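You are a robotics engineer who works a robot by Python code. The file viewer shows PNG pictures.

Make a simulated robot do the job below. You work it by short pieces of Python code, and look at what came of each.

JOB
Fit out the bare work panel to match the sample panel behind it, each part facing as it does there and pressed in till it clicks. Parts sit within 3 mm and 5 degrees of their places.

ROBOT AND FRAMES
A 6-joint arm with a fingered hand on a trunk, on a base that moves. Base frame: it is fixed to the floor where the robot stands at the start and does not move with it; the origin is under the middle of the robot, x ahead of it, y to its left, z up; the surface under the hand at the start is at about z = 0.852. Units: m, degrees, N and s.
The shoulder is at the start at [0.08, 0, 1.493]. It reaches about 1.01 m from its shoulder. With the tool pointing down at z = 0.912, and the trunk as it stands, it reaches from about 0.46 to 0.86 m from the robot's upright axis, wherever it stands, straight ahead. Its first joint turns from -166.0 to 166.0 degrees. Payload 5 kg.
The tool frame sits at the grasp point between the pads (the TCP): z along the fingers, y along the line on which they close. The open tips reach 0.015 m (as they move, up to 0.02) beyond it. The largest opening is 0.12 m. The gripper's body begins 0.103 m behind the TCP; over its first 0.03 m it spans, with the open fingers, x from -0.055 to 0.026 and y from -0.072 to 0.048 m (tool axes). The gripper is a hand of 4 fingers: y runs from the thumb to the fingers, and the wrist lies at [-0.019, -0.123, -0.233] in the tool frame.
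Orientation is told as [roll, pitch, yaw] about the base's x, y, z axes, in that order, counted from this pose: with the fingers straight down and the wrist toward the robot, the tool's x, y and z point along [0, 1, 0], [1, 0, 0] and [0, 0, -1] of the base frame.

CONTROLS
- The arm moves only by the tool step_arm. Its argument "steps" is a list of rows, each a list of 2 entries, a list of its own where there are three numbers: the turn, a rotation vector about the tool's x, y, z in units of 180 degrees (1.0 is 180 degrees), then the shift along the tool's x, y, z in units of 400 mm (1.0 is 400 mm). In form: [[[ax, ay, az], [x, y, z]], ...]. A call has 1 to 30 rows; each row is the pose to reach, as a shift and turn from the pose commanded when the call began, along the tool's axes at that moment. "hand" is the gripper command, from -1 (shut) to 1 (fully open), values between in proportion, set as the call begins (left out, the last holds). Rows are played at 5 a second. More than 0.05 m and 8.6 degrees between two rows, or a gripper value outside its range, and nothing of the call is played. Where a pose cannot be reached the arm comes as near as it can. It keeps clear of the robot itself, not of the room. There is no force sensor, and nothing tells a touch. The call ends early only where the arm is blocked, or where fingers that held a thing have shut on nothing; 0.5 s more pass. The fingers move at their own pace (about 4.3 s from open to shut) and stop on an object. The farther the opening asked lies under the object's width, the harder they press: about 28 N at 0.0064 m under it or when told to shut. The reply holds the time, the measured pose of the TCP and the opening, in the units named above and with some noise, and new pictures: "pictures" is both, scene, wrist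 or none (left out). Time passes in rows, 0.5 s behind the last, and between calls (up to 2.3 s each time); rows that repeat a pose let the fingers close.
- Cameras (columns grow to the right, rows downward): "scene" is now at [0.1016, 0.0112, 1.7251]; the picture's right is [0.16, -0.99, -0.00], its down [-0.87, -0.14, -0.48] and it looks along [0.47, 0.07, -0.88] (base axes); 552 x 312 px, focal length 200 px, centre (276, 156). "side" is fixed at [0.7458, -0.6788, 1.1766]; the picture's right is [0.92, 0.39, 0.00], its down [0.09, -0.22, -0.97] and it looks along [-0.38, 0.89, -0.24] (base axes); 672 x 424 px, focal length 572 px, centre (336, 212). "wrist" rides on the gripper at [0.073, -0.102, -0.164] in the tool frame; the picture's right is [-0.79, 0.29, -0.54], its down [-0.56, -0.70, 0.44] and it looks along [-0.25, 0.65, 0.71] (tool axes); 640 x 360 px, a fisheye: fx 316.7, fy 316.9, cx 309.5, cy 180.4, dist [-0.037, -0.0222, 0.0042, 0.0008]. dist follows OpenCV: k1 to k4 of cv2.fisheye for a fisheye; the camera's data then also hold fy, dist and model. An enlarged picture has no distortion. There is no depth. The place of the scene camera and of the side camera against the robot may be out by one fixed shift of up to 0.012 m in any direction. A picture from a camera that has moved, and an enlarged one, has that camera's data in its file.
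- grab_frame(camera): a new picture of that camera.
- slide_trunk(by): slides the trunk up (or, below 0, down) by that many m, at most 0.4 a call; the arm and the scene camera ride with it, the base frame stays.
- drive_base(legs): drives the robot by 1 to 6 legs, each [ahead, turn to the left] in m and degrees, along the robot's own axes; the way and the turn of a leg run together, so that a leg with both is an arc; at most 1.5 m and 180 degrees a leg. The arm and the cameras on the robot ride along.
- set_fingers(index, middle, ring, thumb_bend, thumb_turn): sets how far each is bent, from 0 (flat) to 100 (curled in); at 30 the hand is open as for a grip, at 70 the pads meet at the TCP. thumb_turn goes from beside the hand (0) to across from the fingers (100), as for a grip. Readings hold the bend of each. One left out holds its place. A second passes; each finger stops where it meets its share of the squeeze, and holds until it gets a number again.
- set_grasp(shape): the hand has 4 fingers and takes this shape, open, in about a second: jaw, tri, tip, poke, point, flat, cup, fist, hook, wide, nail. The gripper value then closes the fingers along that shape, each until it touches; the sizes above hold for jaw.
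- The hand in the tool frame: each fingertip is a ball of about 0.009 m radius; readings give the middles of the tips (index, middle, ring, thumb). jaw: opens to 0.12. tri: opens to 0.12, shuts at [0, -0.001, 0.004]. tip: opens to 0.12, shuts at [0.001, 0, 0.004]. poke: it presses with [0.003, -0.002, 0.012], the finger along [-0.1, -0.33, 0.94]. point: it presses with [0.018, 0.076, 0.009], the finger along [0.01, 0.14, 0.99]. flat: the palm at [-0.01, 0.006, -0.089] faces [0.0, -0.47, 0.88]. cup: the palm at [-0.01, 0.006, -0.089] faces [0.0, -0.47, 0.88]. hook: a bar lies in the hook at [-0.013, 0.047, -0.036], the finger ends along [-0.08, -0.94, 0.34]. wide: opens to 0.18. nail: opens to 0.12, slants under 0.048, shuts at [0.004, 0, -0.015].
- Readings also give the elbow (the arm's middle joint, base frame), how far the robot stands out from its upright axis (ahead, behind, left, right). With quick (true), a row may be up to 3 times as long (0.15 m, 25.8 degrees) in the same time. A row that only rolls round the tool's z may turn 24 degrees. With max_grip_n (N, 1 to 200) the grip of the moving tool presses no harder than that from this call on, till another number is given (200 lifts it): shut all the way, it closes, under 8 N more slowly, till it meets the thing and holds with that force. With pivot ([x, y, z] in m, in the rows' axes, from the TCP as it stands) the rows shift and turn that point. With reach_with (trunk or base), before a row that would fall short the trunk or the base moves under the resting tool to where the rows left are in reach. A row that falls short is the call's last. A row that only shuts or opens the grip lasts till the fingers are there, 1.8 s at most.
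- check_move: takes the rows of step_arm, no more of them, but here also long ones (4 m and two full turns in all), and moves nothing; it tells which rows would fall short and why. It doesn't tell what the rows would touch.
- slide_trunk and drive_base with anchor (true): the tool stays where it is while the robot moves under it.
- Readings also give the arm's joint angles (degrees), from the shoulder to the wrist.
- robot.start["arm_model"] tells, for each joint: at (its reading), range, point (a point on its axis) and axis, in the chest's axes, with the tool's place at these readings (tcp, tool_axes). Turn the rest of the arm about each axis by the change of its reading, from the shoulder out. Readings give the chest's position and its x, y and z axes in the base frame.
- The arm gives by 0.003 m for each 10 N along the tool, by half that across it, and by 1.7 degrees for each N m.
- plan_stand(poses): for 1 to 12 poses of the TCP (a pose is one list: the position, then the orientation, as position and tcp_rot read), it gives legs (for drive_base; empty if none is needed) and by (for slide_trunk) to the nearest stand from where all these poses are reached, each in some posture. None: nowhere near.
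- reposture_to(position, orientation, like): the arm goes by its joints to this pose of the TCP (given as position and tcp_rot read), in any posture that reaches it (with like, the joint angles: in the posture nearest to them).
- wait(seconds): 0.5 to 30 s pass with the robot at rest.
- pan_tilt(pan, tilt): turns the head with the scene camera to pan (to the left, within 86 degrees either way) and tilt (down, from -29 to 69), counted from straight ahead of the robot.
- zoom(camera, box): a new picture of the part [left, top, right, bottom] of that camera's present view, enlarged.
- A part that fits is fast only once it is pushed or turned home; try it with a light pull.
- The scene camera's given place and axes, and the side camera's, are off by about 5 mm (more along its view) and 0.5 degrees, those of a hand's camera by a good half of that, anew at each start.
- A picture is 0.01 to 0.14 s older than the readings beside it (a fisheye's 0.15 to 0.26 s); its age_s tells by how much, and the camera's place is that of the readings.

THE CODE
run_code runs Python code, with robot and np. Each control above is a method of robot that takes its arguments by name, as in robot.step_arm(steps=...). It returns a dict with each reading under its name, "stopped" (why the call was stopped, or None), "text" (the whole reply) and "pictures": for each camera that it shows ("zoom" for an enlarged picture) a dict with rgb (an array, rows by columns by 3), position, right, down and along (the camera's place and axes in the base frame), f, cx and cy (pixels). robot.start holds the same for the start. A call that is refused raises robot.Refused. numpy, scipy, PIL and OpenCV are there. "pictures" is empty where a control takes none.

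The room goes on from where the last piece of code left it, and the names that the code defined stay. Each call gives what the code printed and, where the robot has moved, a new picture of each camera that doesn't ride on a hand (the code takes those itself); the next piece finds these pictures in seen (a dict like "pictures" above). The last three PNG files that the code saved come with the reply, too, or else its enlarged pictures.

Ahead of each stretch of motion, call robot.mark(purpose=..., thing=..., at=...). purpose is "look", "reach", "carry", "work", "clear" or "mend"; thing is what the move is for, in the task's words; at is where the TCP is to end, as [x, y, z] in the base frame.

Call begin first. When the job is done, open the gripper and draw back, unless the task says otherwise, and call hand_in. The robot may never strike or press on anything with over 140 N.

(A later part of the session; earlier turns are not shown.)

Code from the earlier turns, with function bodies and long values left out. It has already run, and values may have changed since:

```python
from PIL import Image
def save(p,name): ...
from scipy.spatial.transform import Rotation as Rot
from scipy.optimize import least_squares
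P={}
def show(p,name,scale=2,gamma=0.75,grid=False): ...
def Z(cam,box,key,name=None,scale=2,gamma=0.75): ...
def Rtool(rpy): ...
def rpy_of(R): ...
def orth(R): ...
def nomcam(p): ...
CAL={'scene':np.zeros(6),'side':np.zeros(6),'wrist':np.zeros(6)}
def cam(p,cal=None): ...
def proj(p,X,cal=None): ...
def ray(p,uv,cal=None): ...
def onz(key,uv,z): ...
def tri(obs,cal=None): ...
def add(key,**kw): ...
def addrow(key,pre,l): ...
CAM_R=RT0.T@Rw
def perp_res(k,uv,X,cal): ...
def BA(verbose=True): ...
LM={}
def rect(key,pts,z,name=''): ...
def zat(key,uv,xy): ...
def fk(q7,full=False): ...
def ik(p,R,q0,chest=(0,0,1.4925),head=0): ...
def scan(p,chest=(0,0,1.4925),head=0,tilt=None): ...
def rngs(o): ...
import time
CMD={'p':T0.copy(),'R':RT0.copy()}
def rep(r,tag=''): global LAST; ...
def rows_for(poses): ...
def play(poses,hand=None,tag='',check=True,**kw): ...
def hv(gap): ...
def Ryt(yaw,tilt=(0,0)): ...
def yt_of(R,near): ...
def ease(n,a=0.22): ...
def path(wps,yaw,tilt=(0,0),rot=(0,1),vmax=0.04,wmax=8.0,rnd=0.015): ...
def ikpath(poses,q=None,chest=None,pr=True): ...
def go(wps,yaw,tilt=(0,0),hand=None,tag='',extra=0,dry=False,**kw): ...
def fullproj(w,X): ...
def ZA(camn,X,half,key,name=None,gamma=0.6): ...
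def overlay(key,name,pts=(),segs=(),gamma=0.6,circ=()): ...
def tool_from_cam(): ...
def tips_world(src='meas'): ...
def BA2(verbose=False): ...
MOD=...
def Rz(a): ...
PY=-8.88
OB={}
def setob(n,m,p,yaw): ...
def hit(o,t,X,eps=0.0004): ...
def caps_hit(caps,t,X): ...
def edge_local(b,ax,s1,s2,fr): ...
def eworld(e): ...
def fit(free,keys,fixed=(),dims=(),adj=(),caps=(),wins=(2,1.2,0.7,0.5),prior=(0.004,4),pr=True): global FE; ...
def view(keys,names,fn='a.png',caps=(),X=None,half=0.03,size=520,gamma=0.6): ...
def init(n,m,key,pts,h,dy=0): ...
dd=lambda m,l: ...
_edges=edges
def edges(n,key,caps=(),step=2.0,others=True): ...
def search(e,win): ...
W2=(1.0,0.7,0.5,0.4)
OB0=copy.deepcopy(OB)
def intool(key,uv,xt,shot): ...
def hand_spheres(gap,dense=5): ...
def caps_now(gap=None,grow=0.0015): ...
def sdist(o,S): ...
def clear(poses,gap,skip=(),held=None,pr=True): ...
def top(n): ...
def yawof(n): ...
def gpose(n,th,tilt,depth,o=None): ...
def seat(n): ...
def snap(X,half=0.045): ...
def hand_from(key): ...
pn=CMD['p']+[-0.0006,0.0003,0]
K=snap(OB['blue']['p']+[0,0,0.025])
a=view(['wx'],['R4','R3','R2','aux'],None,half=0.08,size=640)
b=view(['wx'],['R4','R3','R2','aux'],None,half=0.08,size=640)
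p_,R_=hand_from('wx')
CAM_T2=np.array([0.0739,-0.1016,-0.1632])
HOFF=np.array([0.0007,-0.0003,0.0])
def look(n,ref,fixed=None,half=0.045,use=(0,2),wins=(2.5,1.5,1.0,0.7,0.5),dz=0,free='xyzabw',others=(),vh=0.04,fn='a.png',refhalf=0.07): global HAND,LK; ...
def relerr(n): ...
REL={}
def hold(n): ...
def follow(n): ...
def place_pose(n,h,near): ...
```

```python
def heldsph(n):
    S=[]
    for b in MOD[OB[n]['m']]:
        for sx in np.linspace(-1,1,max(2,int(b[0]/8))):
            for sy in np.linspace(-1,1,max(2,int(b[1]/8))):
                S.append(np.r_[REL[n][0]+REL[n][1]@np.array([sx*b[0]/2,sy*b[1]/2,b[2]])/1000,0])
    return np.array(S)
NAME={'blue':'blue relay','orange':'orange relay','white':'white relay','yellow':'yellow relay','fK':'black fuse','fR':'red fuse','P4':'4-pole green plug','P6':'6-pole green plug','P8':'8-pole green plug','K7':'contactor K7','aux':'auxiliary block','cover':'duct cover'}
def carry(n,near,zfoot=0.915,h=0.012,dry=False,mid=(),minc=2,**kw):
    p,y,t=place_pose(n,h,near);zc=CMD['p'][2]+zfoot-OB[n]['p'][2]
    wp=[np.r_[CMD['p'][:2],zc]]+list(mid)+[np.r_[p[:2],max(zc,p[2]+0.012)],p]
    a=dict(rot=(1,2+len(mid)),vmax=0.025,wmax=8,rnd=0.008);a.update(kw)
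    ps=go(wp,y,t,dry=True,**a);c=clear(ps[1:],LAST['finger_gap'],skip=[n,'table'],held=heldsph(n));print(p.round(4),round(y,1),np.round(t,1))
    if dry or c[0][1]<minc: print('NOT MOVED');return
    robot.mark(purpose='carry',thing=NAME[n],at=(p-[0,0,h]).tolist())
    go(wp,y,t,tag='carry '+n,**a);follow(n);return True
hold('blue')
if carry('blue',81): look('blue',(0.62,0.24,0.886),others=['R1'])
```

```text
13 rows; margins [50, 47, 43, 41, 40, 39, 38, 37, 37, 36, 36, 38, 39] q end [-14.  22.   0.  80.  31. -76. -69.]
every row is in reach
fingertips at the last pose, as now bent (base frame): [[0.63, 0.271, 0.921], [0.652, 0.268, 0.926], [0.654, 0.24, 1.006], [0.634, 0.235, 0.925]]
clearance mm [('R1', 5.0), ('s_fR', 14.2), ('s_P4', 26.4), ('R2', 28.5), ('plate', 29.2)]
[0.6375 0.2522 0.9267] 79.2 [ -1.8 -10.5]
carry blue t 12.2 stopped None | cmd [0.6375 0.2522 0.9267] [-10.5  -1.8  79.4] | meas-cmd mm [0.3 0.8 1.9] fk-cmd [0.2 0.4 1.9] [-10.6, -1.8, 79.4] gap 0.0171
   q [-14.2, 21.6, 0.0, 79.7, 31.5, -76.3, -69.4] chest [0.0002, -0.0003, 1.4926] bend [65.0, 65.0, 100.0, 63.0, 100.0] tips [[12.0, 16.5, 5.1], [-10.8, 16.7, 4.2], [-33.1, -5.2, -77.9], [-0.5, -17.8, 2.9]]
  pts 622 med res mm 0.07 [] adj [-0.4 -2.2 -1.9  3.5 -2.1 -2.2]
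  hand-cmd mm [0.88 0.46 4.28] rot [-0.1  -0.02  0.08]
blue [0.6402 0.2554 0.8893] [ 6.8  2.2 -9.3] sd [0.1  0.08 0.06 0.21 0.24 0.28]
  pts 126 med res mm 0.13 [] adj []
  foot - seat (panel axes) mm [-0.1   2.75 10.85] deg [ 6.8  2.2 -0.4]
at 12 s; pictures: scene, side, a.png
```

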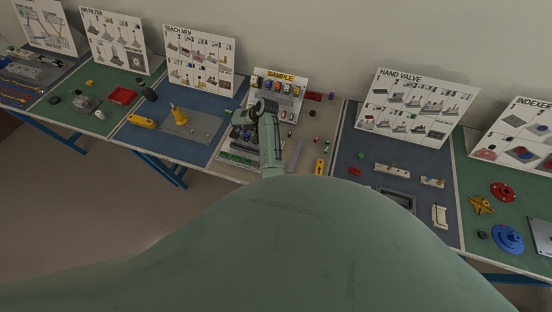

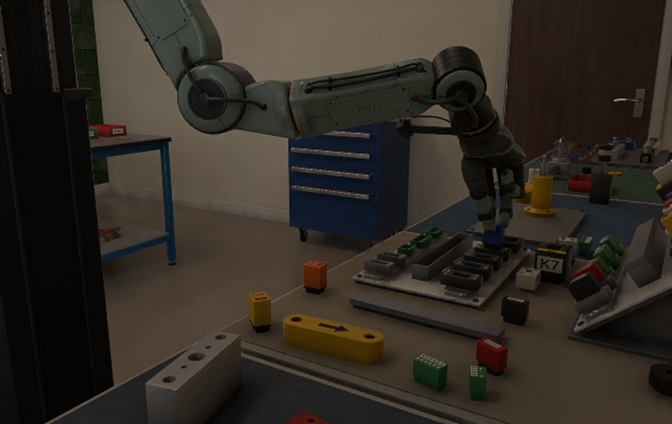

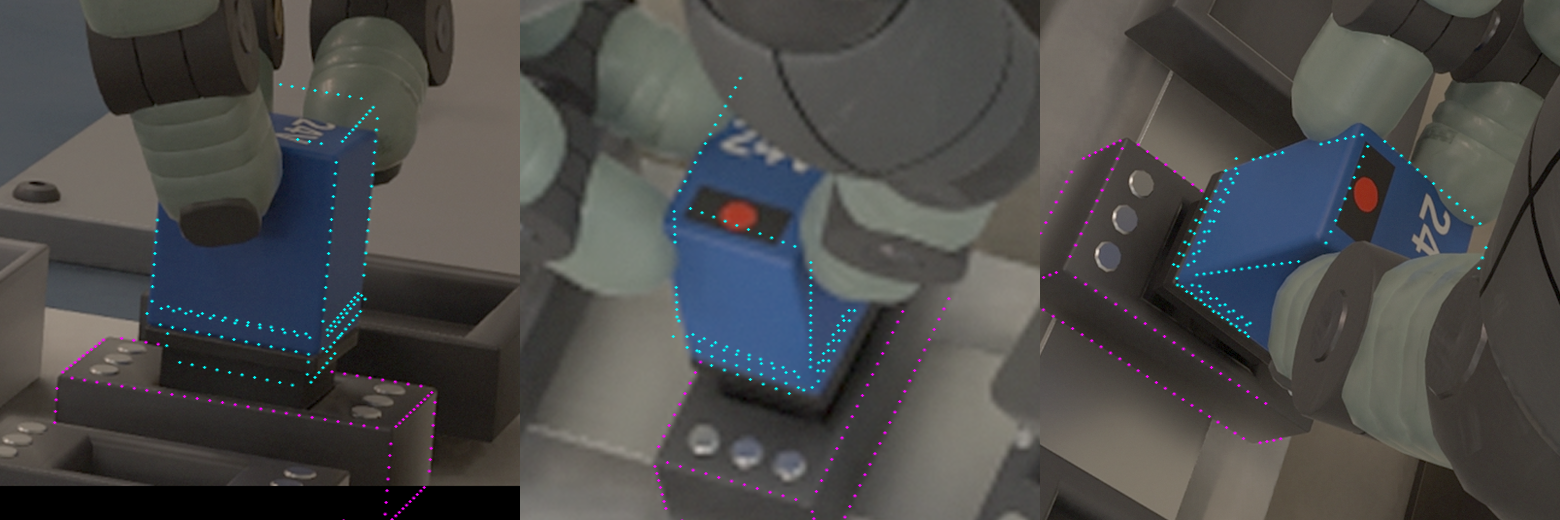

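```python
show(P[LK[0]],'a.png',2,0.55);show(P[LK[2]],'b.png',2,0.55);show(P[LK[1]],'c.png',2,0.6)
print([P[k]['age_s'] for k in LK],LK)
```

```text
[0.034, 0.026, 0.197] ['d5', 's5', 'w5']
at 12 s; pictures: a.png, b.png, c.png
```

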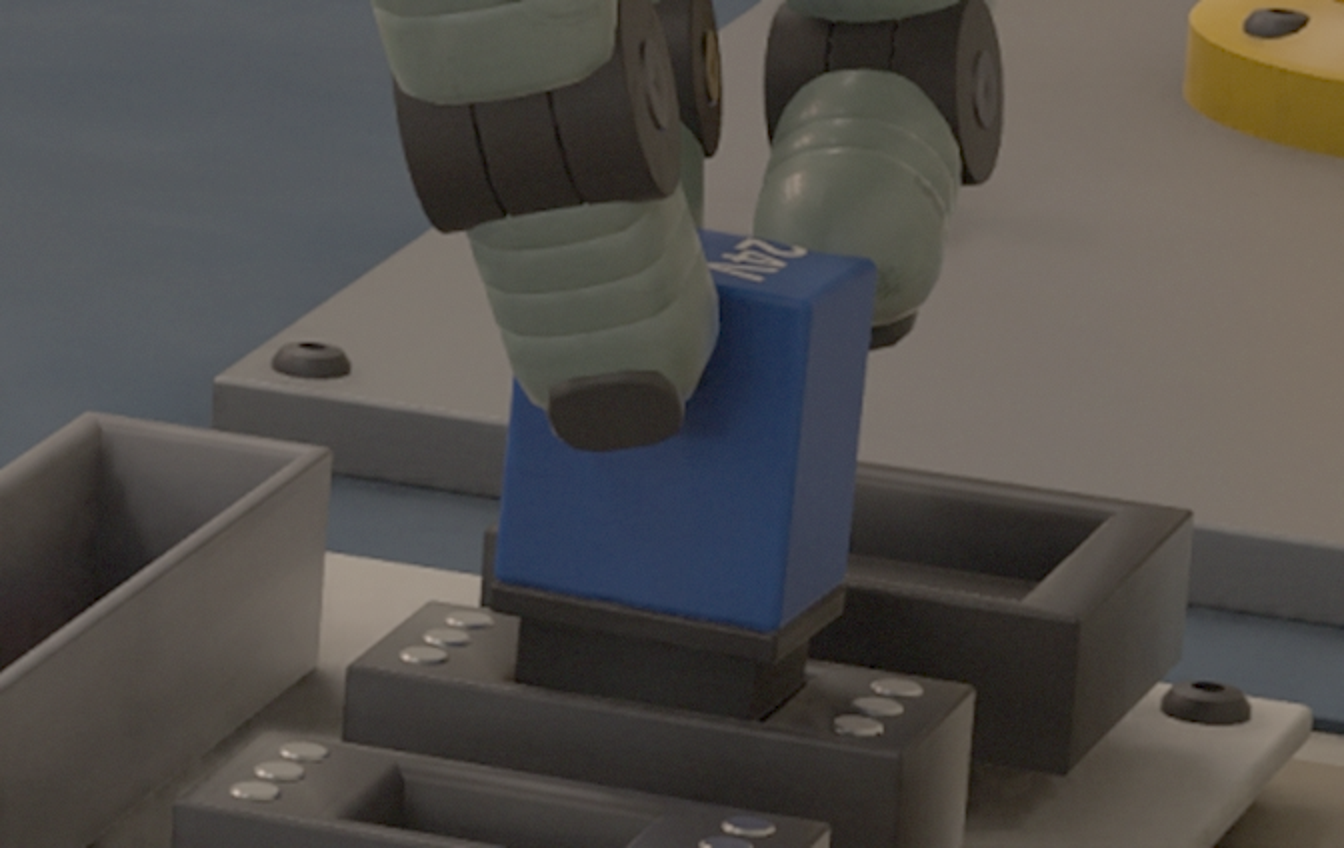

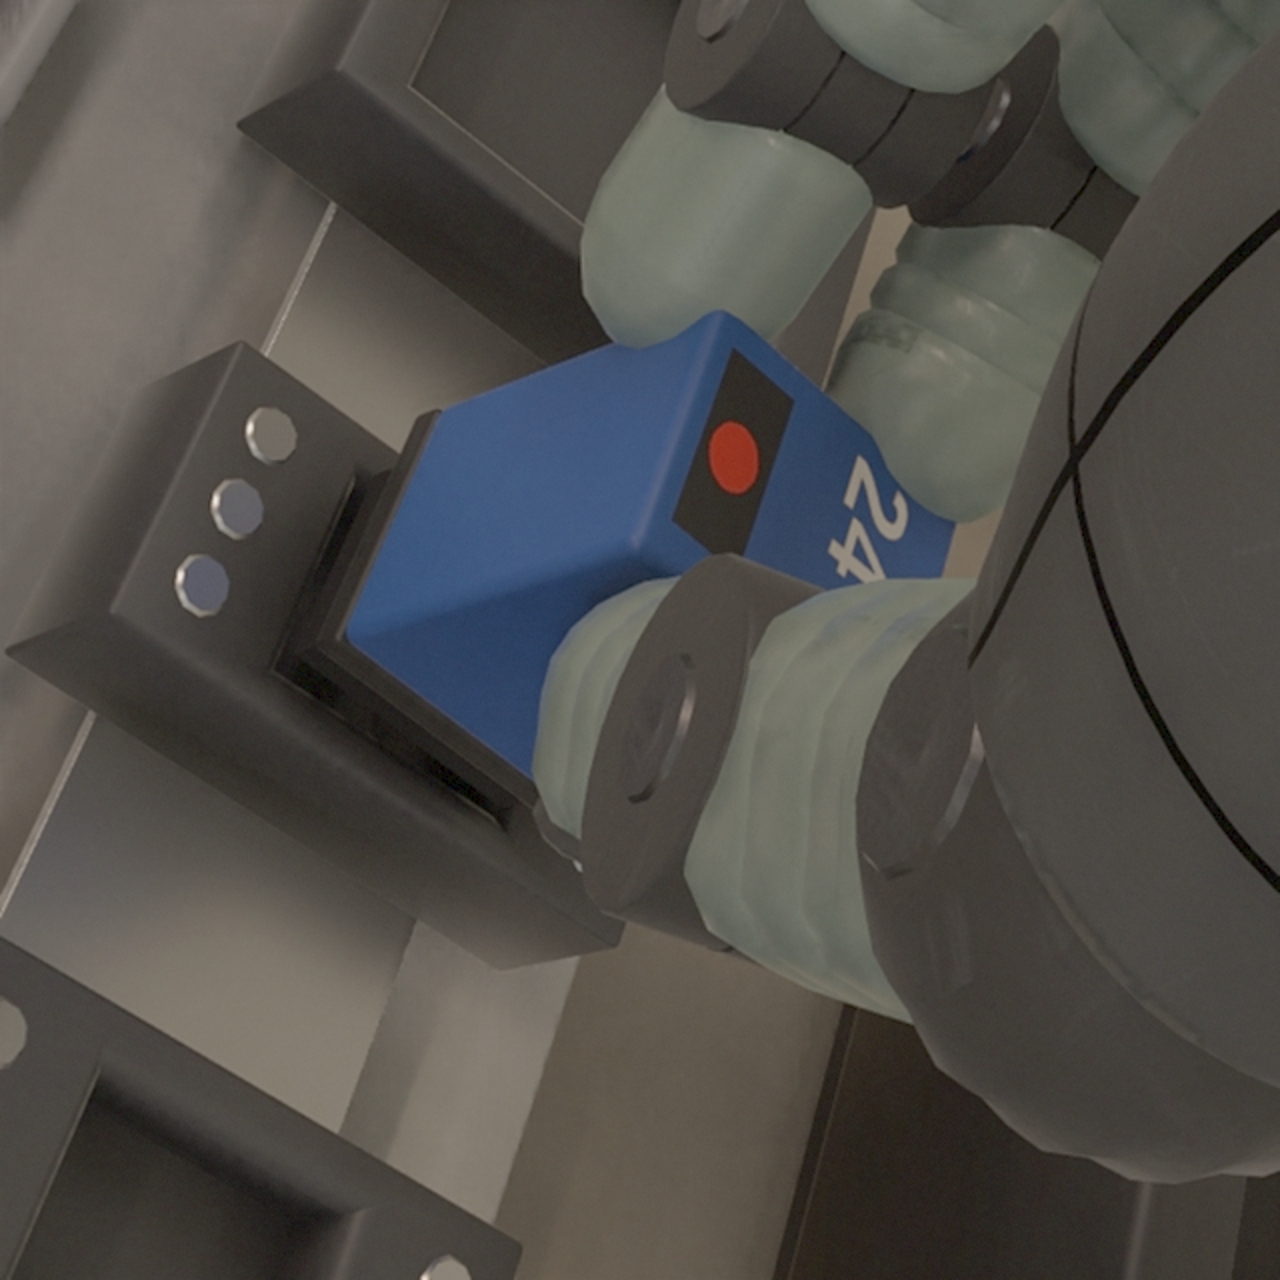

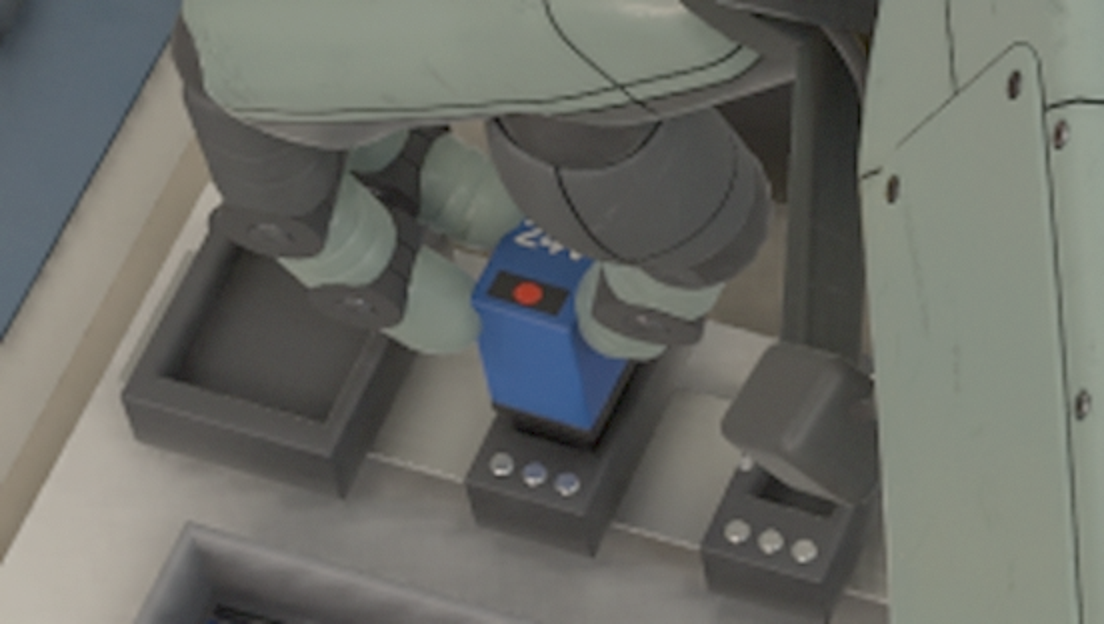

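```python
def corner(n,bi,sx,sy,sz):
    b=MOD[OB[n]['m']][bi];k=b[4]*0.35;return np.array([sx*(b[0]/2-k),sy*(b[1]/2-k),b[3]-k if sz>0 else b[2]+k])/1000
def pnp(n,obs):
    p0,R0_=OB[n]['p'].copy(),OB[n]['R'].copy()
    def f(x):
        p=p0+x[:3]/1000;R=Rot.from_rotvec(np.radians(x[3:])).as_matrix()@R0_
        return np.concatenate([perp_res(k,uv,p+R@np.array(l),CAL)*1000 for k,uv,l in obs]+[x*0.01])
    s=least_squares(f,np.zeros(6));OB[n]['p']=p0+s.x[:3]/1000;OB[n]['R']=Rot.from_rotvec(np.radians(s.x[3:])).as_matrix()@R0_
    print('pnp res',np.linalg.norm(s.fun[:-6].reshape(-1,3),axis=1).round(2));relerr(n)
LED=OB0['blue']['R'].T@(LM['ledB']-OB0['blue']['p']);print(LED)
n='blue';cp=caps_now()
pnp(n,[('w5',(734,457),LED),('w5',(720,310),corner(n,0,-1,1,1)),('w5',(637,541),corner(n,0,-1,-1,1)),('w5',(419,414),corner(n,1,-1,1,-1)),('w5',(314,643),corner(n,1,-1,-1,-1))])
fit({n:'xyzabw'},['w5'],caps=cp,wins=W2);relerr(n)
print('in hand now',(HAND[1].T@(OB[n]['p']-HAND[0])*1000).round(1),'before',(REL[n][0]*1000).round(1))
pnp(n,[('s5',(528,293),LED),('s5',(472,298),corner(n,0,-1,1,1)),('s5',(590,441),corner(n,1,-1,-1,-1)),('d5',(878,261),corner(n,0,1,1,1)),('d5',(806,303),corner(n,0,1,-1,1)),('d5',(490,610),corner(n,1,-1,-1,-1)),('d5',(775,662),corner(n,1,1,-1,-1)),('d5',(845,611),corner(n,1,1,1,-1))])
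fit({n:'xyzabw'},['d5','s5'],caps=cp,wins=W2);relerr(n)
view(LK,['blue','R1'],caps=cp,X=OB[n]['p']+[0,0,0.02],half=0.04)
```

```text
[-0.00857094  0.00014153  0.04456948]
pnp res [0.07 0.07 0.11 0.1  0.1 ]
  foot - seat (panel axes) mm [1.69 2.35 3.63] deg [-1.7  2.6 -2.2]
blue [0.6392 0.253  0.8862] [-0.8  2.8 -9.4] sd [0.19 0.16 0.34 0.22 0.22 0.25]
  pts 108 med res mm 0.09 [] adj []
  foot - seat (panel axes) mm [-0.7   0.27  7.79] deg [-0.8  2.8 -0.5]
in hand now [ 7.5 -0.8 44.2] before [ 4.5 -0.3 36.1]
pnp res [0.46 0.64 0.37 0.41 0.29 0.44 0.45 0.33]
  foot - seat (panel axes) mm [0.05 0.28 6.41] deg [ 0.2  1.2 -2. ]
blue [0.6396 0.252  0.8847] [-2.1  1.5 -9.9] sd [0.09 0.08 0.04 0.23 0.18 0.23]
  pts 195 med res mm 0.13 [] adj []
  foot - seat (panel axes) mm [-0.1  -0.64  6.32] deg [-2.1  1.5 -1. ]
at 12 s; pictures: a.png
```

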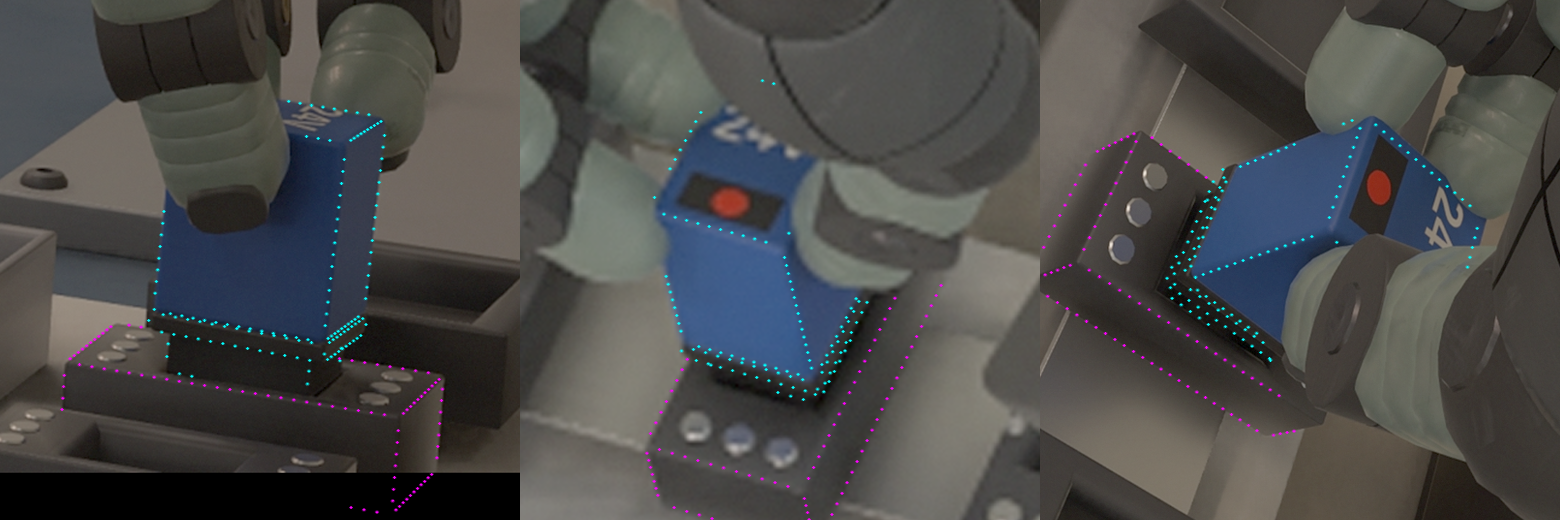

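```python
def line(dp,n,dR=None,holdn=0):
    p0,R0_=CMD['p'].copy(),CMD['R'].copy();dR=np.zeros(3) if dR is None else np.array(dR)
    ps=[(p0+np.array(dp)*(i+1)/n,Rot.from_rotvec(dR*(i+1)/n).as_matrix()@R0_) for i in range(n)];return ps+[ps[-1]]*holdn
d=Rz(PY)@[-0.0008,-0.0004,0]
robot.mark(purpose='work',thing='blue relay',at=(CMD['p']+d+[0,0,-0.013]).tolist())
ps=[(CMD['p']+d+[0,0,-z],CMD['R']) for z in(0.003,0.006,0.009,0.0115,0.013)]
play(ps,tag='press blue')
OB['blue'].update(seat('blue'));OB['blue']['p']=OB['blue']['p']+[0,0,0.001]
look('blue',(0.62,0.24,0.886),others=['R1'],dz=LAST['position'][2]-CMD['p'][2],use=(0,1,2))
```

```text
press blue t 13.3 stopped None | cmd [0.6367 0.2519 0.9137] [-10.5  -1.8  79.4] | meas-cmd mm [-1.3 -0.3  7.8] fk-cmd [-1.   1.   8.2] [-10.8, -2.2, 79.6] gap 0.0181
   q [-14.2, 21.4, 0.0, 78.5, 31.8, -74.9, -70.2] chest [-0.0029, -0.0008, 1.4932] bend [66.0, 66.0, 100.0, 63.0, 100.0] tips [[10.8, 16.1, 3.8], [-11.2, 16.6, 3.0], [-33.1, -5.2, -77.9], [-0.5, -17.8, 2.9]]
  pts 594 med res mm 0.09 [] adj [ 1.9 -0.3 -0.4  0.7 -0.3  0.6]
  hand-cmd mm [1.16 0.75 8.02] rot [ 0.21 -0.43  0.09]
blue [0.6395 0.2527 0.8784] [ 0.   1.  -9.9] sd [0.08 0.09 0.04 0.19 0.16 0.23]
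  pts 275 med res mm 0.12 [] adj []
  foot - seat (panel axes) mm [-0.35 -0.04 -0.06] deg [ 0.  1. -1.]
at 13 s; pictures: scene, side, a.png
```

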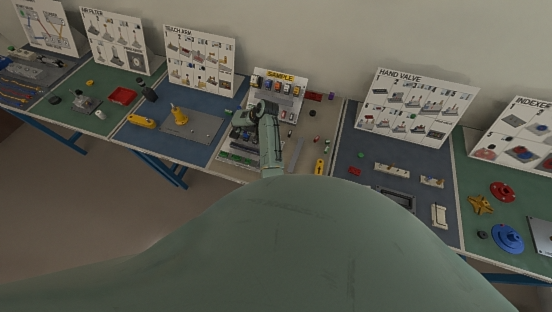

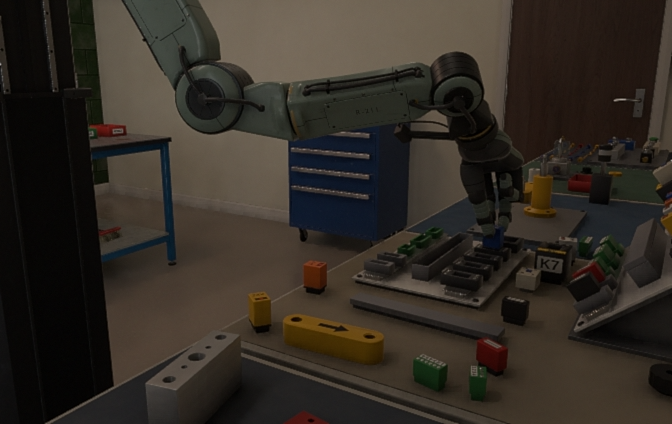

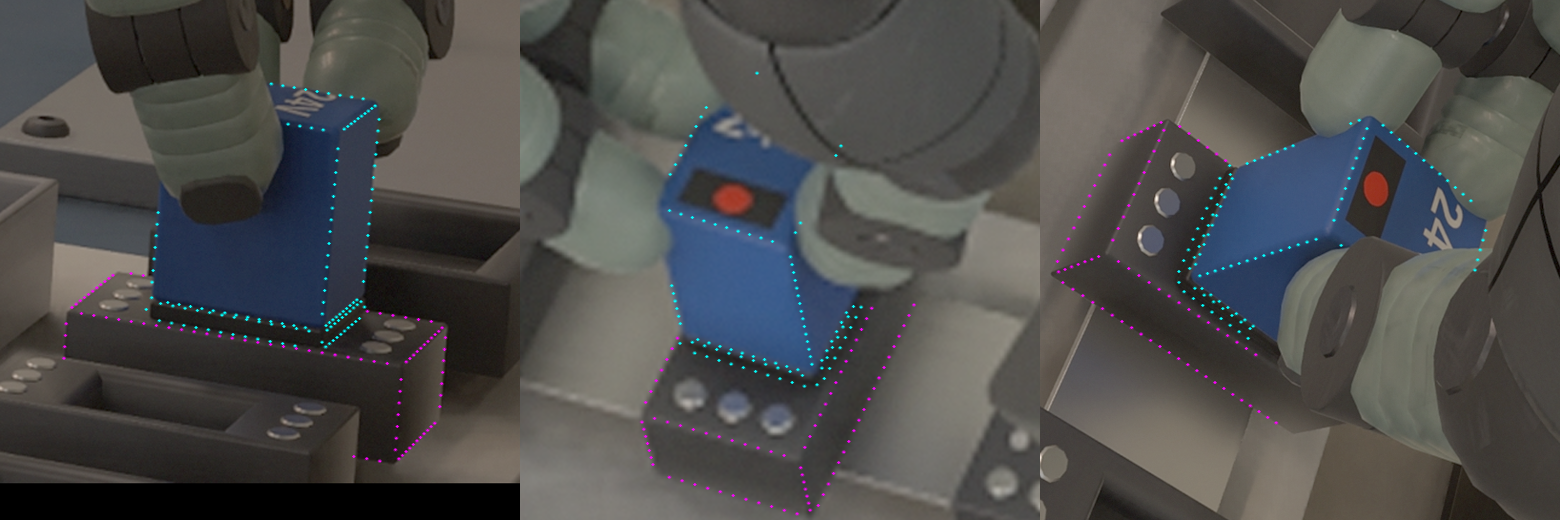

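```python
robot.mark(purpose='work',thing='blue relay',at=(CMD['p']+[0,0,0.012]).tolist())
play([(CMD['p']+[0,0,z],CMD['R']) for z in(0.007,0.011,0.012)],tag='pull blue')
look('blue',(0.62,0.24,0.886),others=['R1'],dz=LAST['position'][2]-CMD['p'][2],use=(0,1,2))
print('in hand now',(HAND[1].T@(OB['blue']['p']-HAND[0])*1000).round(1))
```

```text
pull blue t 14.0 stopped None | cmd [0.6367 0.2519 0.9257] [-10.5  -1.8  79.4] | meas-cmd mm [ 0.   1.1 -2.6] fk-cmd [-0.9 -0.1 -2.2] [-10.3, -1.7, 79.6] gap 0.0176
   q [-14.2, 21.3, 0.0, 79.3, 31.5, -75.9, -69.7] chest [0.0011, 0.0, 1.4937] bend [65.0, 66.0, 100.0, 63.0, 100.0] tips [[10.6, 17.1, 4.8], [-11.0, 17.4, 4.3], [-33.1, -5.2, -77.9], [-0.5, -17.8, 2.9]]
  pts 618 med res mm 0.09 [] adj [-0.   4.9 -2.5 -1.7 -0.5  1.3]
  hand-cmd mm [ 0.69  0.82 -3.7 ] rot [-0.03 -0.2   0.19]
blue [0.6394 0.2527 0.8783] [  0.1   1.  -10.1] sd [0.08 0.07 0.04 0.16 0.16 0.23]
  pts 280 med res mm 0.12 [] adj []
  foot - seat (panel axes) mm [-0.39 -0.03 -0.08] deg [ 0.1  1.  -1.2]
in hand now [ 6.1 -1.  43.3]
at 14 s; pictures: scene, side, a.png
```

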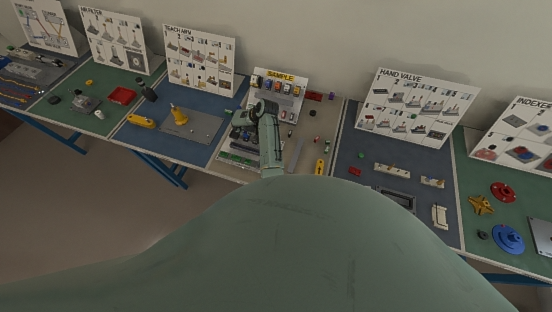

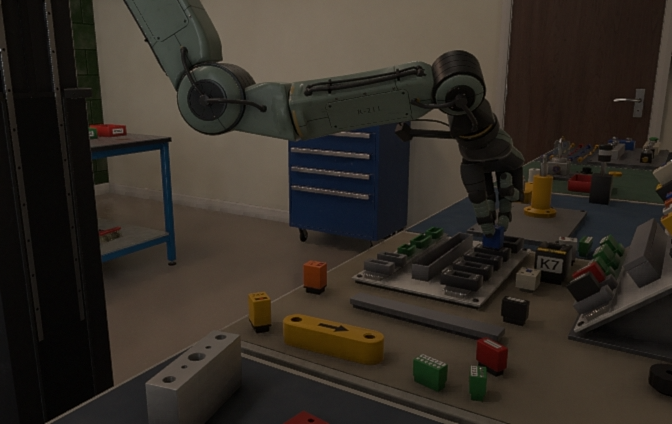

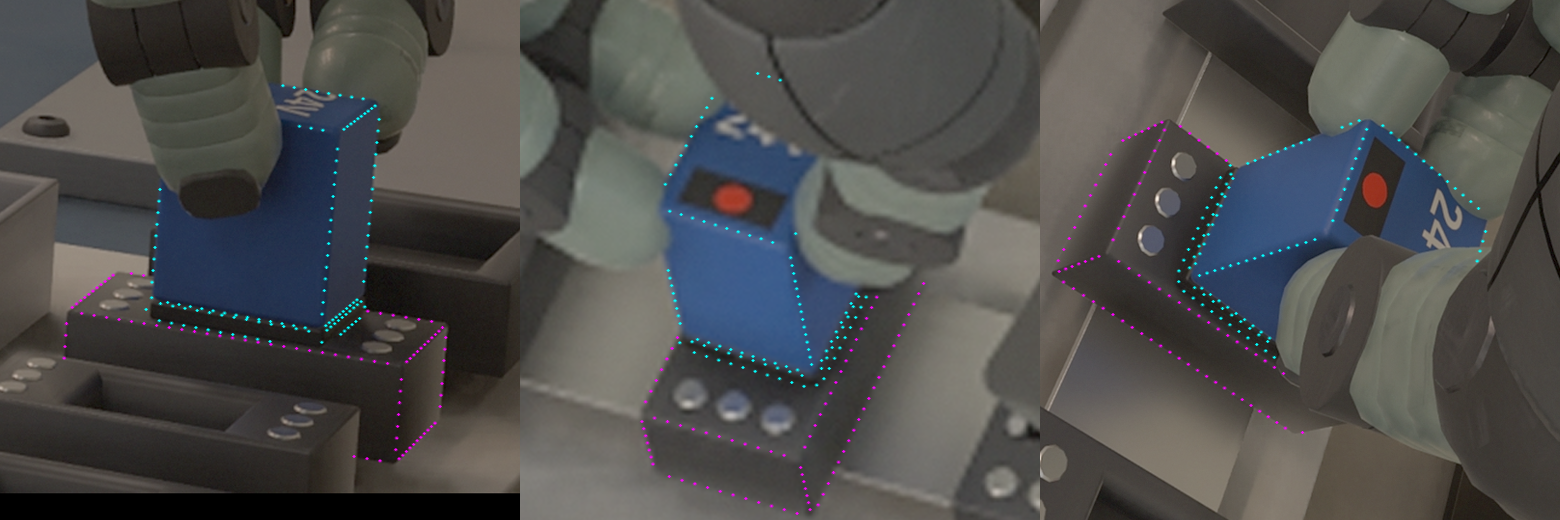

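```python
def release(n,gap,lift=0.03,dz=-0.002,shift=(0,0,0)):
    p=CMD['p']+[0,0,dz]+np.array(shift)
    robot.mark(purpose='clear',thing=NAME[n],at=(p+[0,0,lift]).tolist())
    play([(p,CMD['R'])]*2+[(p+[0,0,lift*s],CMD['R']) for s in(0.2,0.6,1)],hand=hv(gap),tag='release '+n)
def reach(n,th,tilt,depth,gap,zc=None,mid=(),dry=False,minc=2,up=0.035,**kw):
    pg,Rg=gpose(n,th,tilt,depth);pg=pg-HOFF
    wp=list(mid)+[np.r_[pg[:2],max(pg[2]+up,zc or 0)],pg]
    a=dict(rot=(0,len(wp)-1),vmax=0.025,wmax=8,rnd=0.008);a.update(kw)
    ps=go(wp,th,tilt,dry=True,**a);c=clear(ps,gap)
    if dry or c[0][1]<minc: print('NOT MOVED');return
    robot.mark(purpose='reach',thing=NAME[n],at=pg.tolist())
    go(wp,th,tilt,hand=hv(gap),tag='at '+n,**a);return True
def ease(n,a=0.22):
    t=np.linspace(0,1,2001); v=np.minimum(1,np.minimum(t/a+0.15,((1-t)/(a*1.6))**1.5+0.01)); s=np.cumsum(v); s=(s-s[0])/(s[-1]-s[0])
    return np.interp(np.arange(1,n+1)/n,t,s)
release('blue',0.029,lift=0.025)
if reach('fK',yawof('fK')+90,(-3,0),0.012,0.029,zc=0.925):
    look('fK',(0.63,0.11,0.886),free=None)
```

```text
release blue t 15.5 stopped None | cmd [0.6367 0.2519 0.9487] [-10.5  -1.8  79.4] | meas-cmd mm [0.1 0.1 0.5] fk-cmd [0.2 1.2 1.9] [-10.3, -1.8, 79.5] gap 0.0278
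   q [-14.2, 21.8, 0.0, 82.9, 31.1, -79.3, -67.4] chest [0.001, 0.0006, 1.4941] bend [60.0, 61.0, 97.0, 61.0, 100.0] tips [[11.6, 23.3, 5.0], [-11.0, 22.5, 4.7], [-32.2, -8.5, -67.6], [0.4, -24.5, 3.6]]
14 rows; margins [35, 34, 33, 31, 30, 29, 28, 27, 27, 27, 31, 33, 35, 35] q end [  9.  40.   0.  38.  41. -80. -96.]
every row is in reach
fingertips at the last pose, as now bent (base frame): [[0.689, 0.067, 0.872], [0.711, 0.063, 0.872], [0.726, 0.024, 0.944], [0.691, 0.018, 0.871]]
clearance mm [('fK', 5.7), ('table', 8.5), ('blue', 8.5), ('s_fK', 11.5), ('cover', 15.7)]
at fK t 18.6 stopped None | cmd [0.6961 0.0419 0.8757] [-0.  -3.  79.5] | meas-cmd mm [ 0.9 -0.2  0.2] fk-cmd [0.5 1.3 1.2] [0.1, -3.2, 79.2] gap 0.0271
   q [8.8, 40.1, 0.0, 38.5, 40.9, -80.2, -95.9] chest [0.0012, 0.0006, 1.4941] bend [60.0, 60.0, 95.0, 61.0, 100.0] tips [[11.6, 23.3, 5.0], [-11.0, 22.5, 4.7], [-32.9, -9.4, -65.9], [0.4, -24.5, 3.6]]
  pts 554 med res mm 0.07 [] adj [-0.7  0.2 -0.6  0.8 -0.7  0.2]
  hand-cmd mm [1.26 0.33 0.59] rot [ 0.07  0.09 -0.19]
at 19 s; pictures: scene, side, a.png
```

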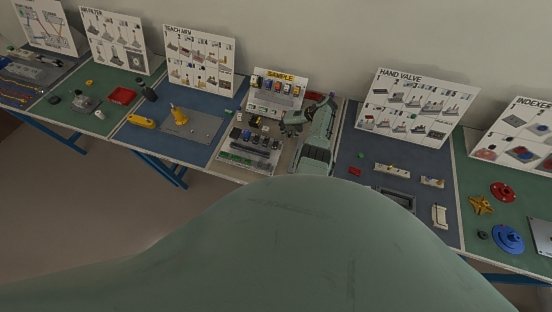

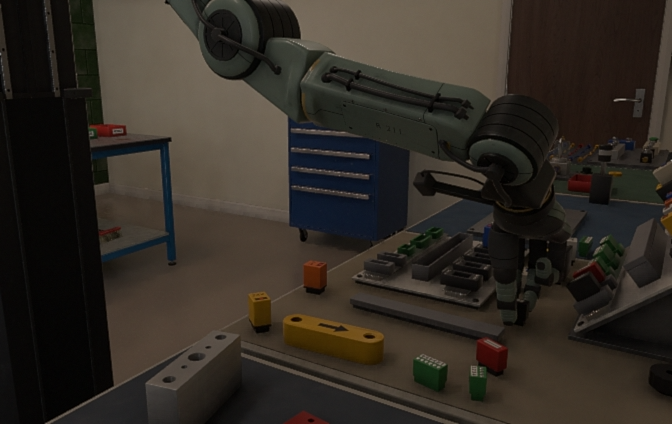

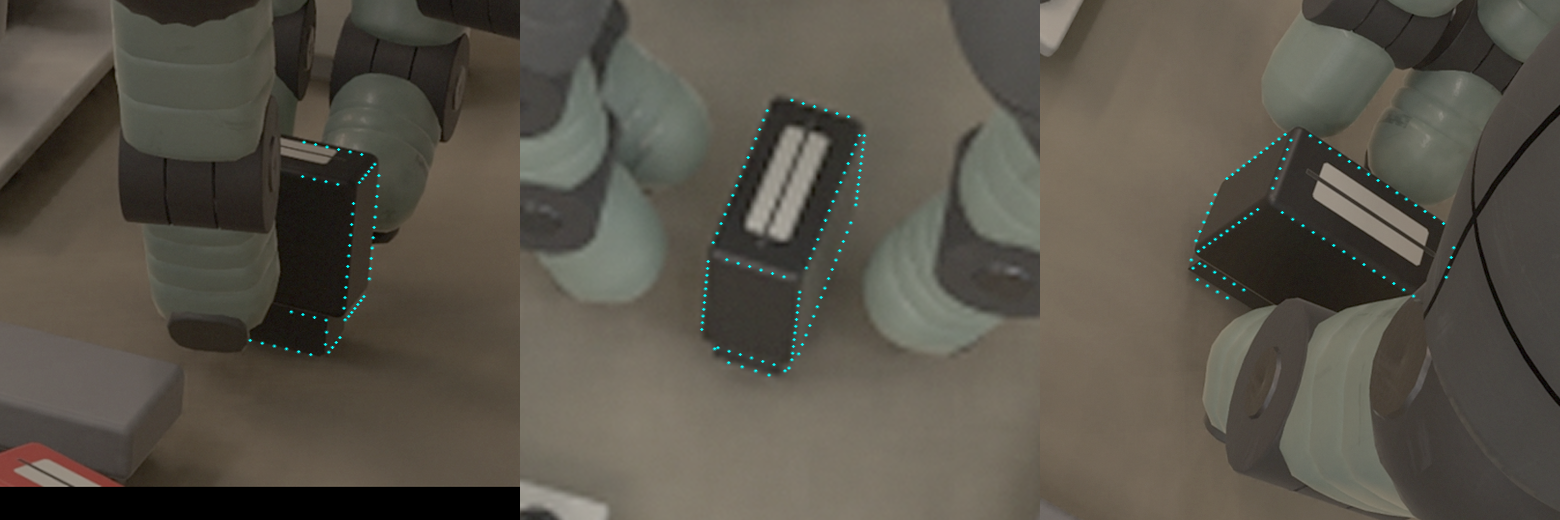

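```python
def grip(n,force=10,dp=(0,0,0)):
    play([(CMD['p']+np.array(dp),CMD['R'])],hand=-1,max_grip_n=force,tag='grip '+n)
grip('fK',10)
look('fK',(0.63,0.11,0.886),use=(0,1,2))
def inhand(n): print('  in hand',(HAND[1].T@(OB[n]['p']-HAND[0])*1000).round(1),Rot.from_matrix(HAND[1].T@OB[n]['R']).as_euler('xyz',degrees=True).round(1))
inhand('fK')
```

```text
grip fK t 20.1 stopped None | cmd [0.6961 0.0419 0.8757] [-0.  -3.  79.5] | meas-cmd mm [ 0.9 -0.3  0.4] fk-cmd [1.4 0.8 2.2] [0.0, -3.1, 79.4] gap 0.0106
   q [8.8, 40.1, 0.0, 38.7, 40.8, -80.2, -95.8] chest [0.001, 0.0006, 1.4941] bend [67.0, 67.0, 98.0, 66.0, 100.0] tips [[12.5, 11.4, 4.7], [-11.9, 15.0, 4.8], [-33.2, -8.5, -69.3], [0.9, -14.8, 3.4]]
  pts 558 med res mm 0.07 [] adj [-1.3 -0.1 -1.   0.2 -0.4  0.8]
  hand-cmd mm [ 1.11  0.27 -0.27] rot [ 0.    0.05 -0.21]
fK [0.6973 0.0426 0.8525] [ 0.8 -0.3 -5.3] sd [0.07 0.15 0.08 0.3  0.21 0.22]
  pts 177 med res mm 0.13 [] adj []
  in hand [-0.  -0.8 22.9] [177.8   0.1 174.5]
at 20 s; pictures: scene, side, a.png
```

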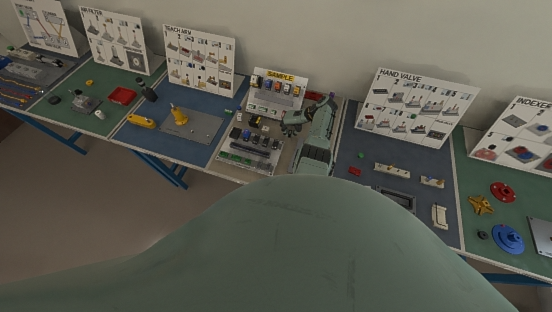

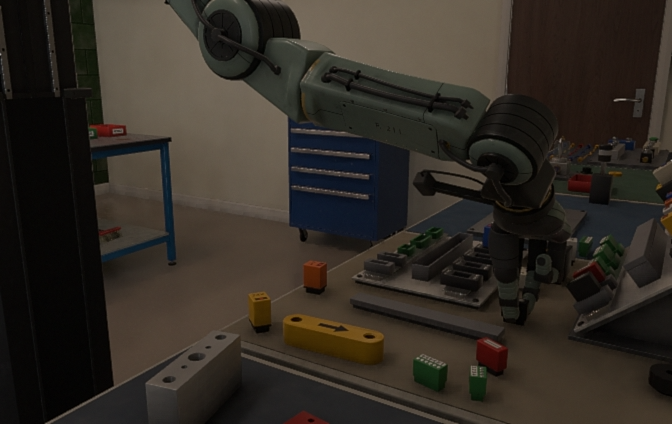

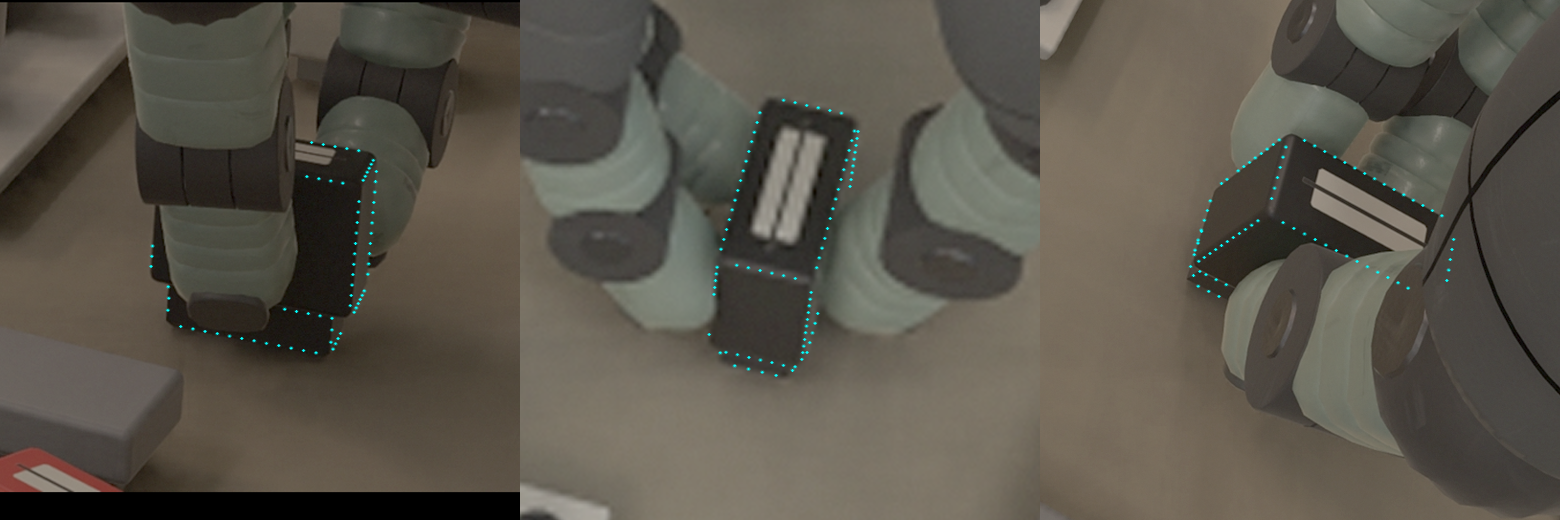

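```python
HOFF=np.array([0.001,0.0002,0.0])
hold('fK')
if carry('fK',81,zfoot=0.912,h=0.015):
    look('fK',(0.51,0.16,0.884),others=['F2']);inhand('fK')
```

```text
15 rows; margins [33, 30, 26, 23, 21, 20, 19, 18, 17, 17, 17, 17, 19, 20, 20] q end [  3.   3.   0. 103.  39. -95. -71.]
every row is in reach
fingertips at the last pose, as now bent (base frame): [[0.479, 0.13, 0.911], [0.503, 0.127, 0.912], [0.517, 0.097, 0.986], [0.484, 0.1, 0.911]]
clearance mm [('F2', 8.0), ('F1', 24.0), ('s_fK', 27.5), ('R4', 27.8), ('plate', 30.1)]
[0.4877 0.1155 0.9145] 75.9 [-2.2  0.2]
carry fK t 23.4 stopped None | cmd [0.4877 0.1155 0.9145] [ 0.2 -2.2 75.9] | meas-cmd mm [-2.   0.2  0.5] fk-cmd [-0.6  0.9  1.4] [0.3, -2.0, 76.1] gap 0.01
   q [2.4, 2.7, 0.0, 103.0, 38.4, -95.4, -71.1] chest [0.0008, 0.0007, 1.4941] bend [68.0, 66.0, 100.0, 66.0, 100.0] tips [[12.5, 11.4, 4.7], [-10.6, 14.0, 5.0], [-33.1, -5.4, -76.7], [0.9, -14.8, 3.4]]
  pts 270 med res mm 0.04 [] adj [-0.1 -0.4 -1.  -0.2 -0.8 -0.9]
  hand-cmd mm [0.15 0.27 0.86] rot [-0.23  0.12  0.16]
fK [0.4875 0.1139 0.8913] [ -5.7  -2.2 -11. ] sd [0.11 0.23 0.07 0.52 0.29 0.43]
  pts 98 med res mm 0.12 [] adj []
  foot - seat (panel axes) mm [-0.94 -2.04 14.98] deg [-5.7 -2.2 -2.1]
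  in hand [-0.2 -2.7 24. ] [172.4   2.4 176.9]
at 23 s; pictures: scene, side, a.png
```

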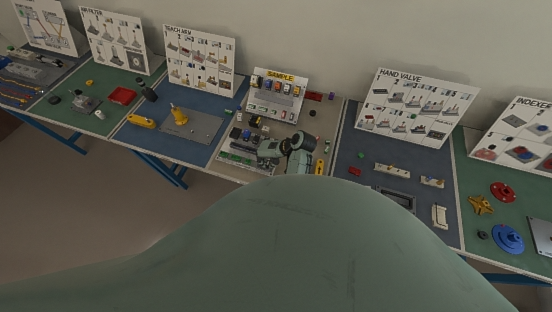

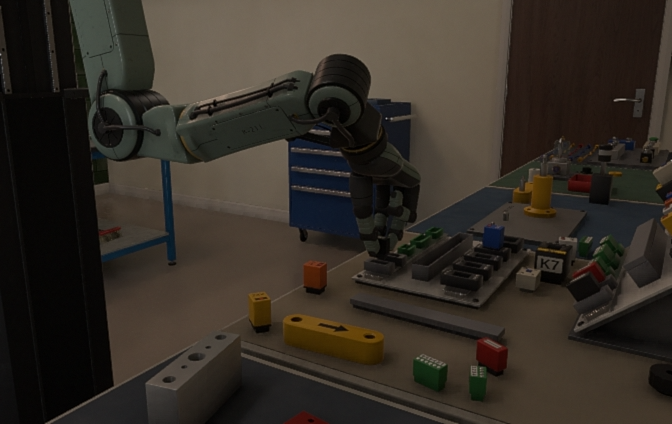

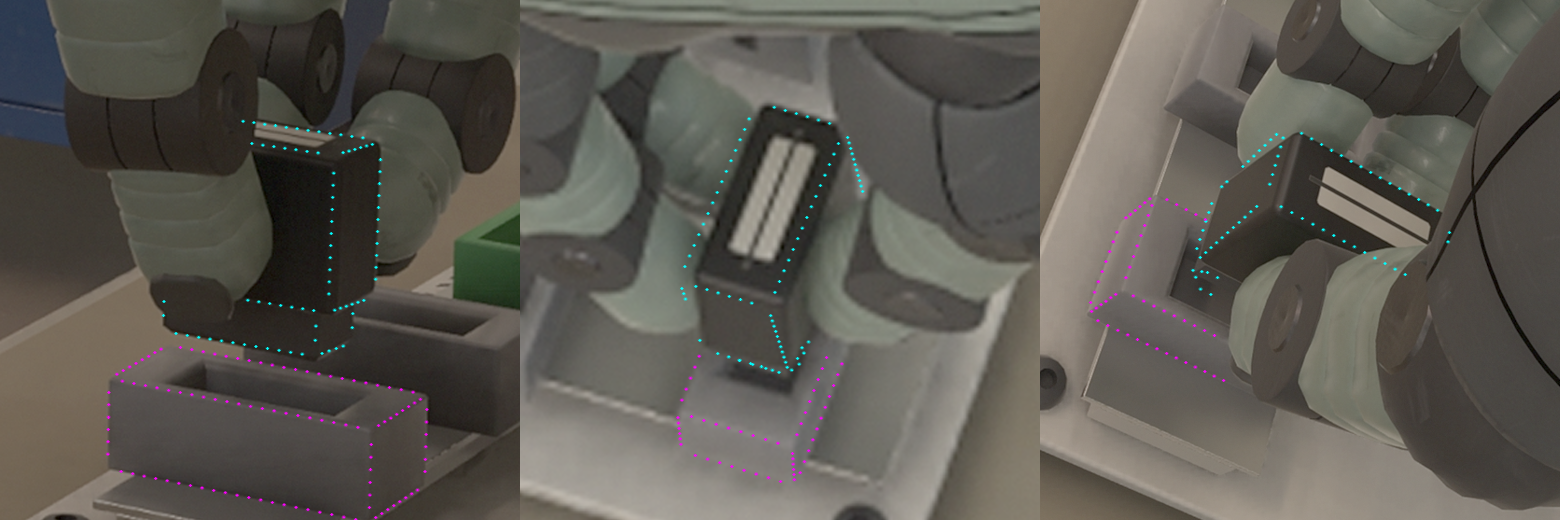

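```python
def decal(n,key,pts,dz=0.0002):
    o=OB0[n];z=o['p'][2]+top(n)+dz;X=(np.array([onz(key,p,z) for p in pts])-o['p'])@o['R']*1000
    xs,ys=np.sort(X[:,0]),np.sort(X[:,1]);d=[xs[2:].mean()-xs[:2].mean(),ys[2:].mean()-ys[:2].mean(),X[0,2],xs.mean(),ys.mean()];print(n,np.round(d,1));return d
DEC={}
DEC['fuse']=[decal('fR','w0b',[(712,466),(826,407),(841,444),(729,508)],0.0003)]
DEC['relay']=[decal('blue','w0a',[(985,426),(1012,422),(1021,461),(995,466)])]
decal('yellow','d0a',[(286,461),(413,443),(427,464),(299,482)])
DEC['P6']=[decal('P6','w0b',[(926,820),(946,847),(801,1007),(778,980)])]
DEC['P4']=[decal('P4','w0b',[(972,622),(1073,647),(1063,684),(962,659)])]
decal('P6','d0b',[(213,251),(499,371),(459,394),(174,274)])
DEC['K7']=[decal('K7','w0a',[(607,232),(766,171),(788,190),(629,252)])]
def eworld(e):
    o=OB[e['n']]
    if 'loc' in e: return o['p']+e['loc']@o['R'].T
    b=MOD[o['m']][e['bi']]
    return o['p']+(edge_local(b,e['ax'],e['s1'],e['s2'],e['fr'])+e['nn']*b[4]/1000)@o['R'].T
def caps_hit(caps,t,X):
    if len(caps)==0: return np.zeros(len(X),bool)
    C=np.array([c for c,r in caps])-t;r=np.array([r for c,r in caps]);d=X-t;D=np.linalg.norm(d,axis=1);d=d/D[:,None]
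    s=d@C.T;return (((C*C).sum(1)[None]-s*s<r*r)&(s<D[:,None]+0.002)).any(1)
def edges(n,key,caps=(),step=2.0,others=True):
    o=OB[n];m=MOD[o['m']];R,t=cam(P[key])
    E=[e for e in _edges(n,key,caps,step,False) if not(len(m)>1 and e['bi']==len(m)-1 and e['ax']!=2 and e['s2']==1)]
    for e in E: b=m[e['bi']];e['loc']=edge_local(b,e['ax'],e['s1'],e['s2'],e['fr'])+e['nn']*b[4]/1000
    for L,W,z,ox,oy in DEC.get(o['m'],[]):
        for ax in(0,1):
            for s in(-1,1):
                l=(L,W)[ax];k=max(2,int(l/step)-1);fr=(np.arange(k)+1)/(k+1)*2-1;X=np.tile([ox,oy,z],(k,1)).astype(float);X[:,ax]+=fr*l/2;X[:,1-ax]+=s*(W,L)[ax]/2
                X/=1000;ok=~caps_hit(caps,t,o['p']+X@o['R'].T)
                if ok.any() and P[key]['cam']!='side':E.append(dict(n=n,key=key,ax=ax,loc=X[ok],sil=True,bi=-1))
    if others:
        v=o['p']-t;D=np.linalg.norm(v);v/=D
        near=[o2 for m2,o2 in OB.items() if m2!=n and np.linalg.norm(np.cross(o2['p']-t,v))<0.05+max(MOD[o2['m']][0][:2])/2000+max(m[0][:2])/2000]
        if E:
            Xs=[eworld(e) for e in E];X=np.concatenate(Xs);ok=np.ones(len(X),bool)
            for o2 in near: ok&=~hit(o2,t,X,0.0001)
            i=0
            for e,x in zip(E,Xs): e['loc']=e['loc'][ok[i:i+len(x)]];i+=len(x)
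    return [e for e in E if len(e['loc'])]
def score(E):
    s=0
    for e in E:
        r=((proj(P[e['key']],eworld(e))/2-e['tgt'])*e['nrm']).sum(1)/e['ppm'];s+=(e['w']*np.exp(-(r/0.3)**2)).sum()
    return s
def mfit(n,keys,caps,N=10,sp=0.001,sa=2.0,free='xyzabw',wins=(1.2,0.8,0.5)):
    p0,R0_=OB[n]['p'].copy(),OB[n]['R'].copy();rg=np.random.default_rng(0);res=[];c=np.array([0,0,top(n)*0.7])
    for i in range(N):
        k=0 if i==0 else 1;OB[n]['R']=Rot.from_rotvec(np.radians(rg.normal(size=3)*sa*k)).as_matrix()@R0_;OB[n]['p']=p0+R0_@c-OB[n]['R']@c+rg.normal(size=3)*sp*k*np.array([0.7,0.7,1.5])
        try: fit({n:free},keys,caps=caps,wins=wins,pr=False)
        except Exception as ex: continue
        res.append((score(FE),OB[n]['p'].copy(),OB[n]['R'].copy()))
    res.sort(key=lambda a:-a[0]);print('  scores',[round(r[0]) for r in res])
    OB[n]['p'],OB[n]['R']=res[0][1],res[0][2];fit({n:free},keys,caps=caps,wins=(0.7,0.5))
DEC['fuse'][0][3:]=[0,0]
follow('fK');OB['fK']['p'][2]-=0.001;cp=caps_now();t0=time.time()
mfit('fK',LK,cp);relerr('fK');inhand('fK');print(time.time()-t0)
view(LK,['fK','F2'],caps=cp,X=OB['fK']['p']+[0,0,0.012],half=0.035)
```

```text
fR [20.4  7.3 32.3  0.1 -0. ]
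blue [ 6.8 14.8 44.2 -8.3  0.4]
yellow [ 6.7 15.1 44.2 -8.1 -0.3]
P6 [ 5.7 29.7 27.2 -3.8  0. ]
P4 [ 6.  19.6 27.2 -3.9  0. ]
P6 [ 5.8 29.8 27.2 -4.3 -0.2]
K7 [  8.5  40.1  53.4 -22.1  -0.1]
  scores [107, 102, 101, 100, 100, 83, 81, 79, 78, 66]
fK [0.4871 0.1152 0.8921] [-0.6  0.7 -8.7] sd [0.12 0.11 0.06 0.21 0.29 0.28]
  pts 223 med res mm 0.21 [] adj []
  foot - seat (panel axes) mm [-1.54 -0.87 15.8 ] deg [-0.6  0.7  0.2]
  in hand [ 0.5 -1.6 23.2] [177.4  -0.6 174.7]
4.052937269210815
at 23 s; pictures: a.png
```

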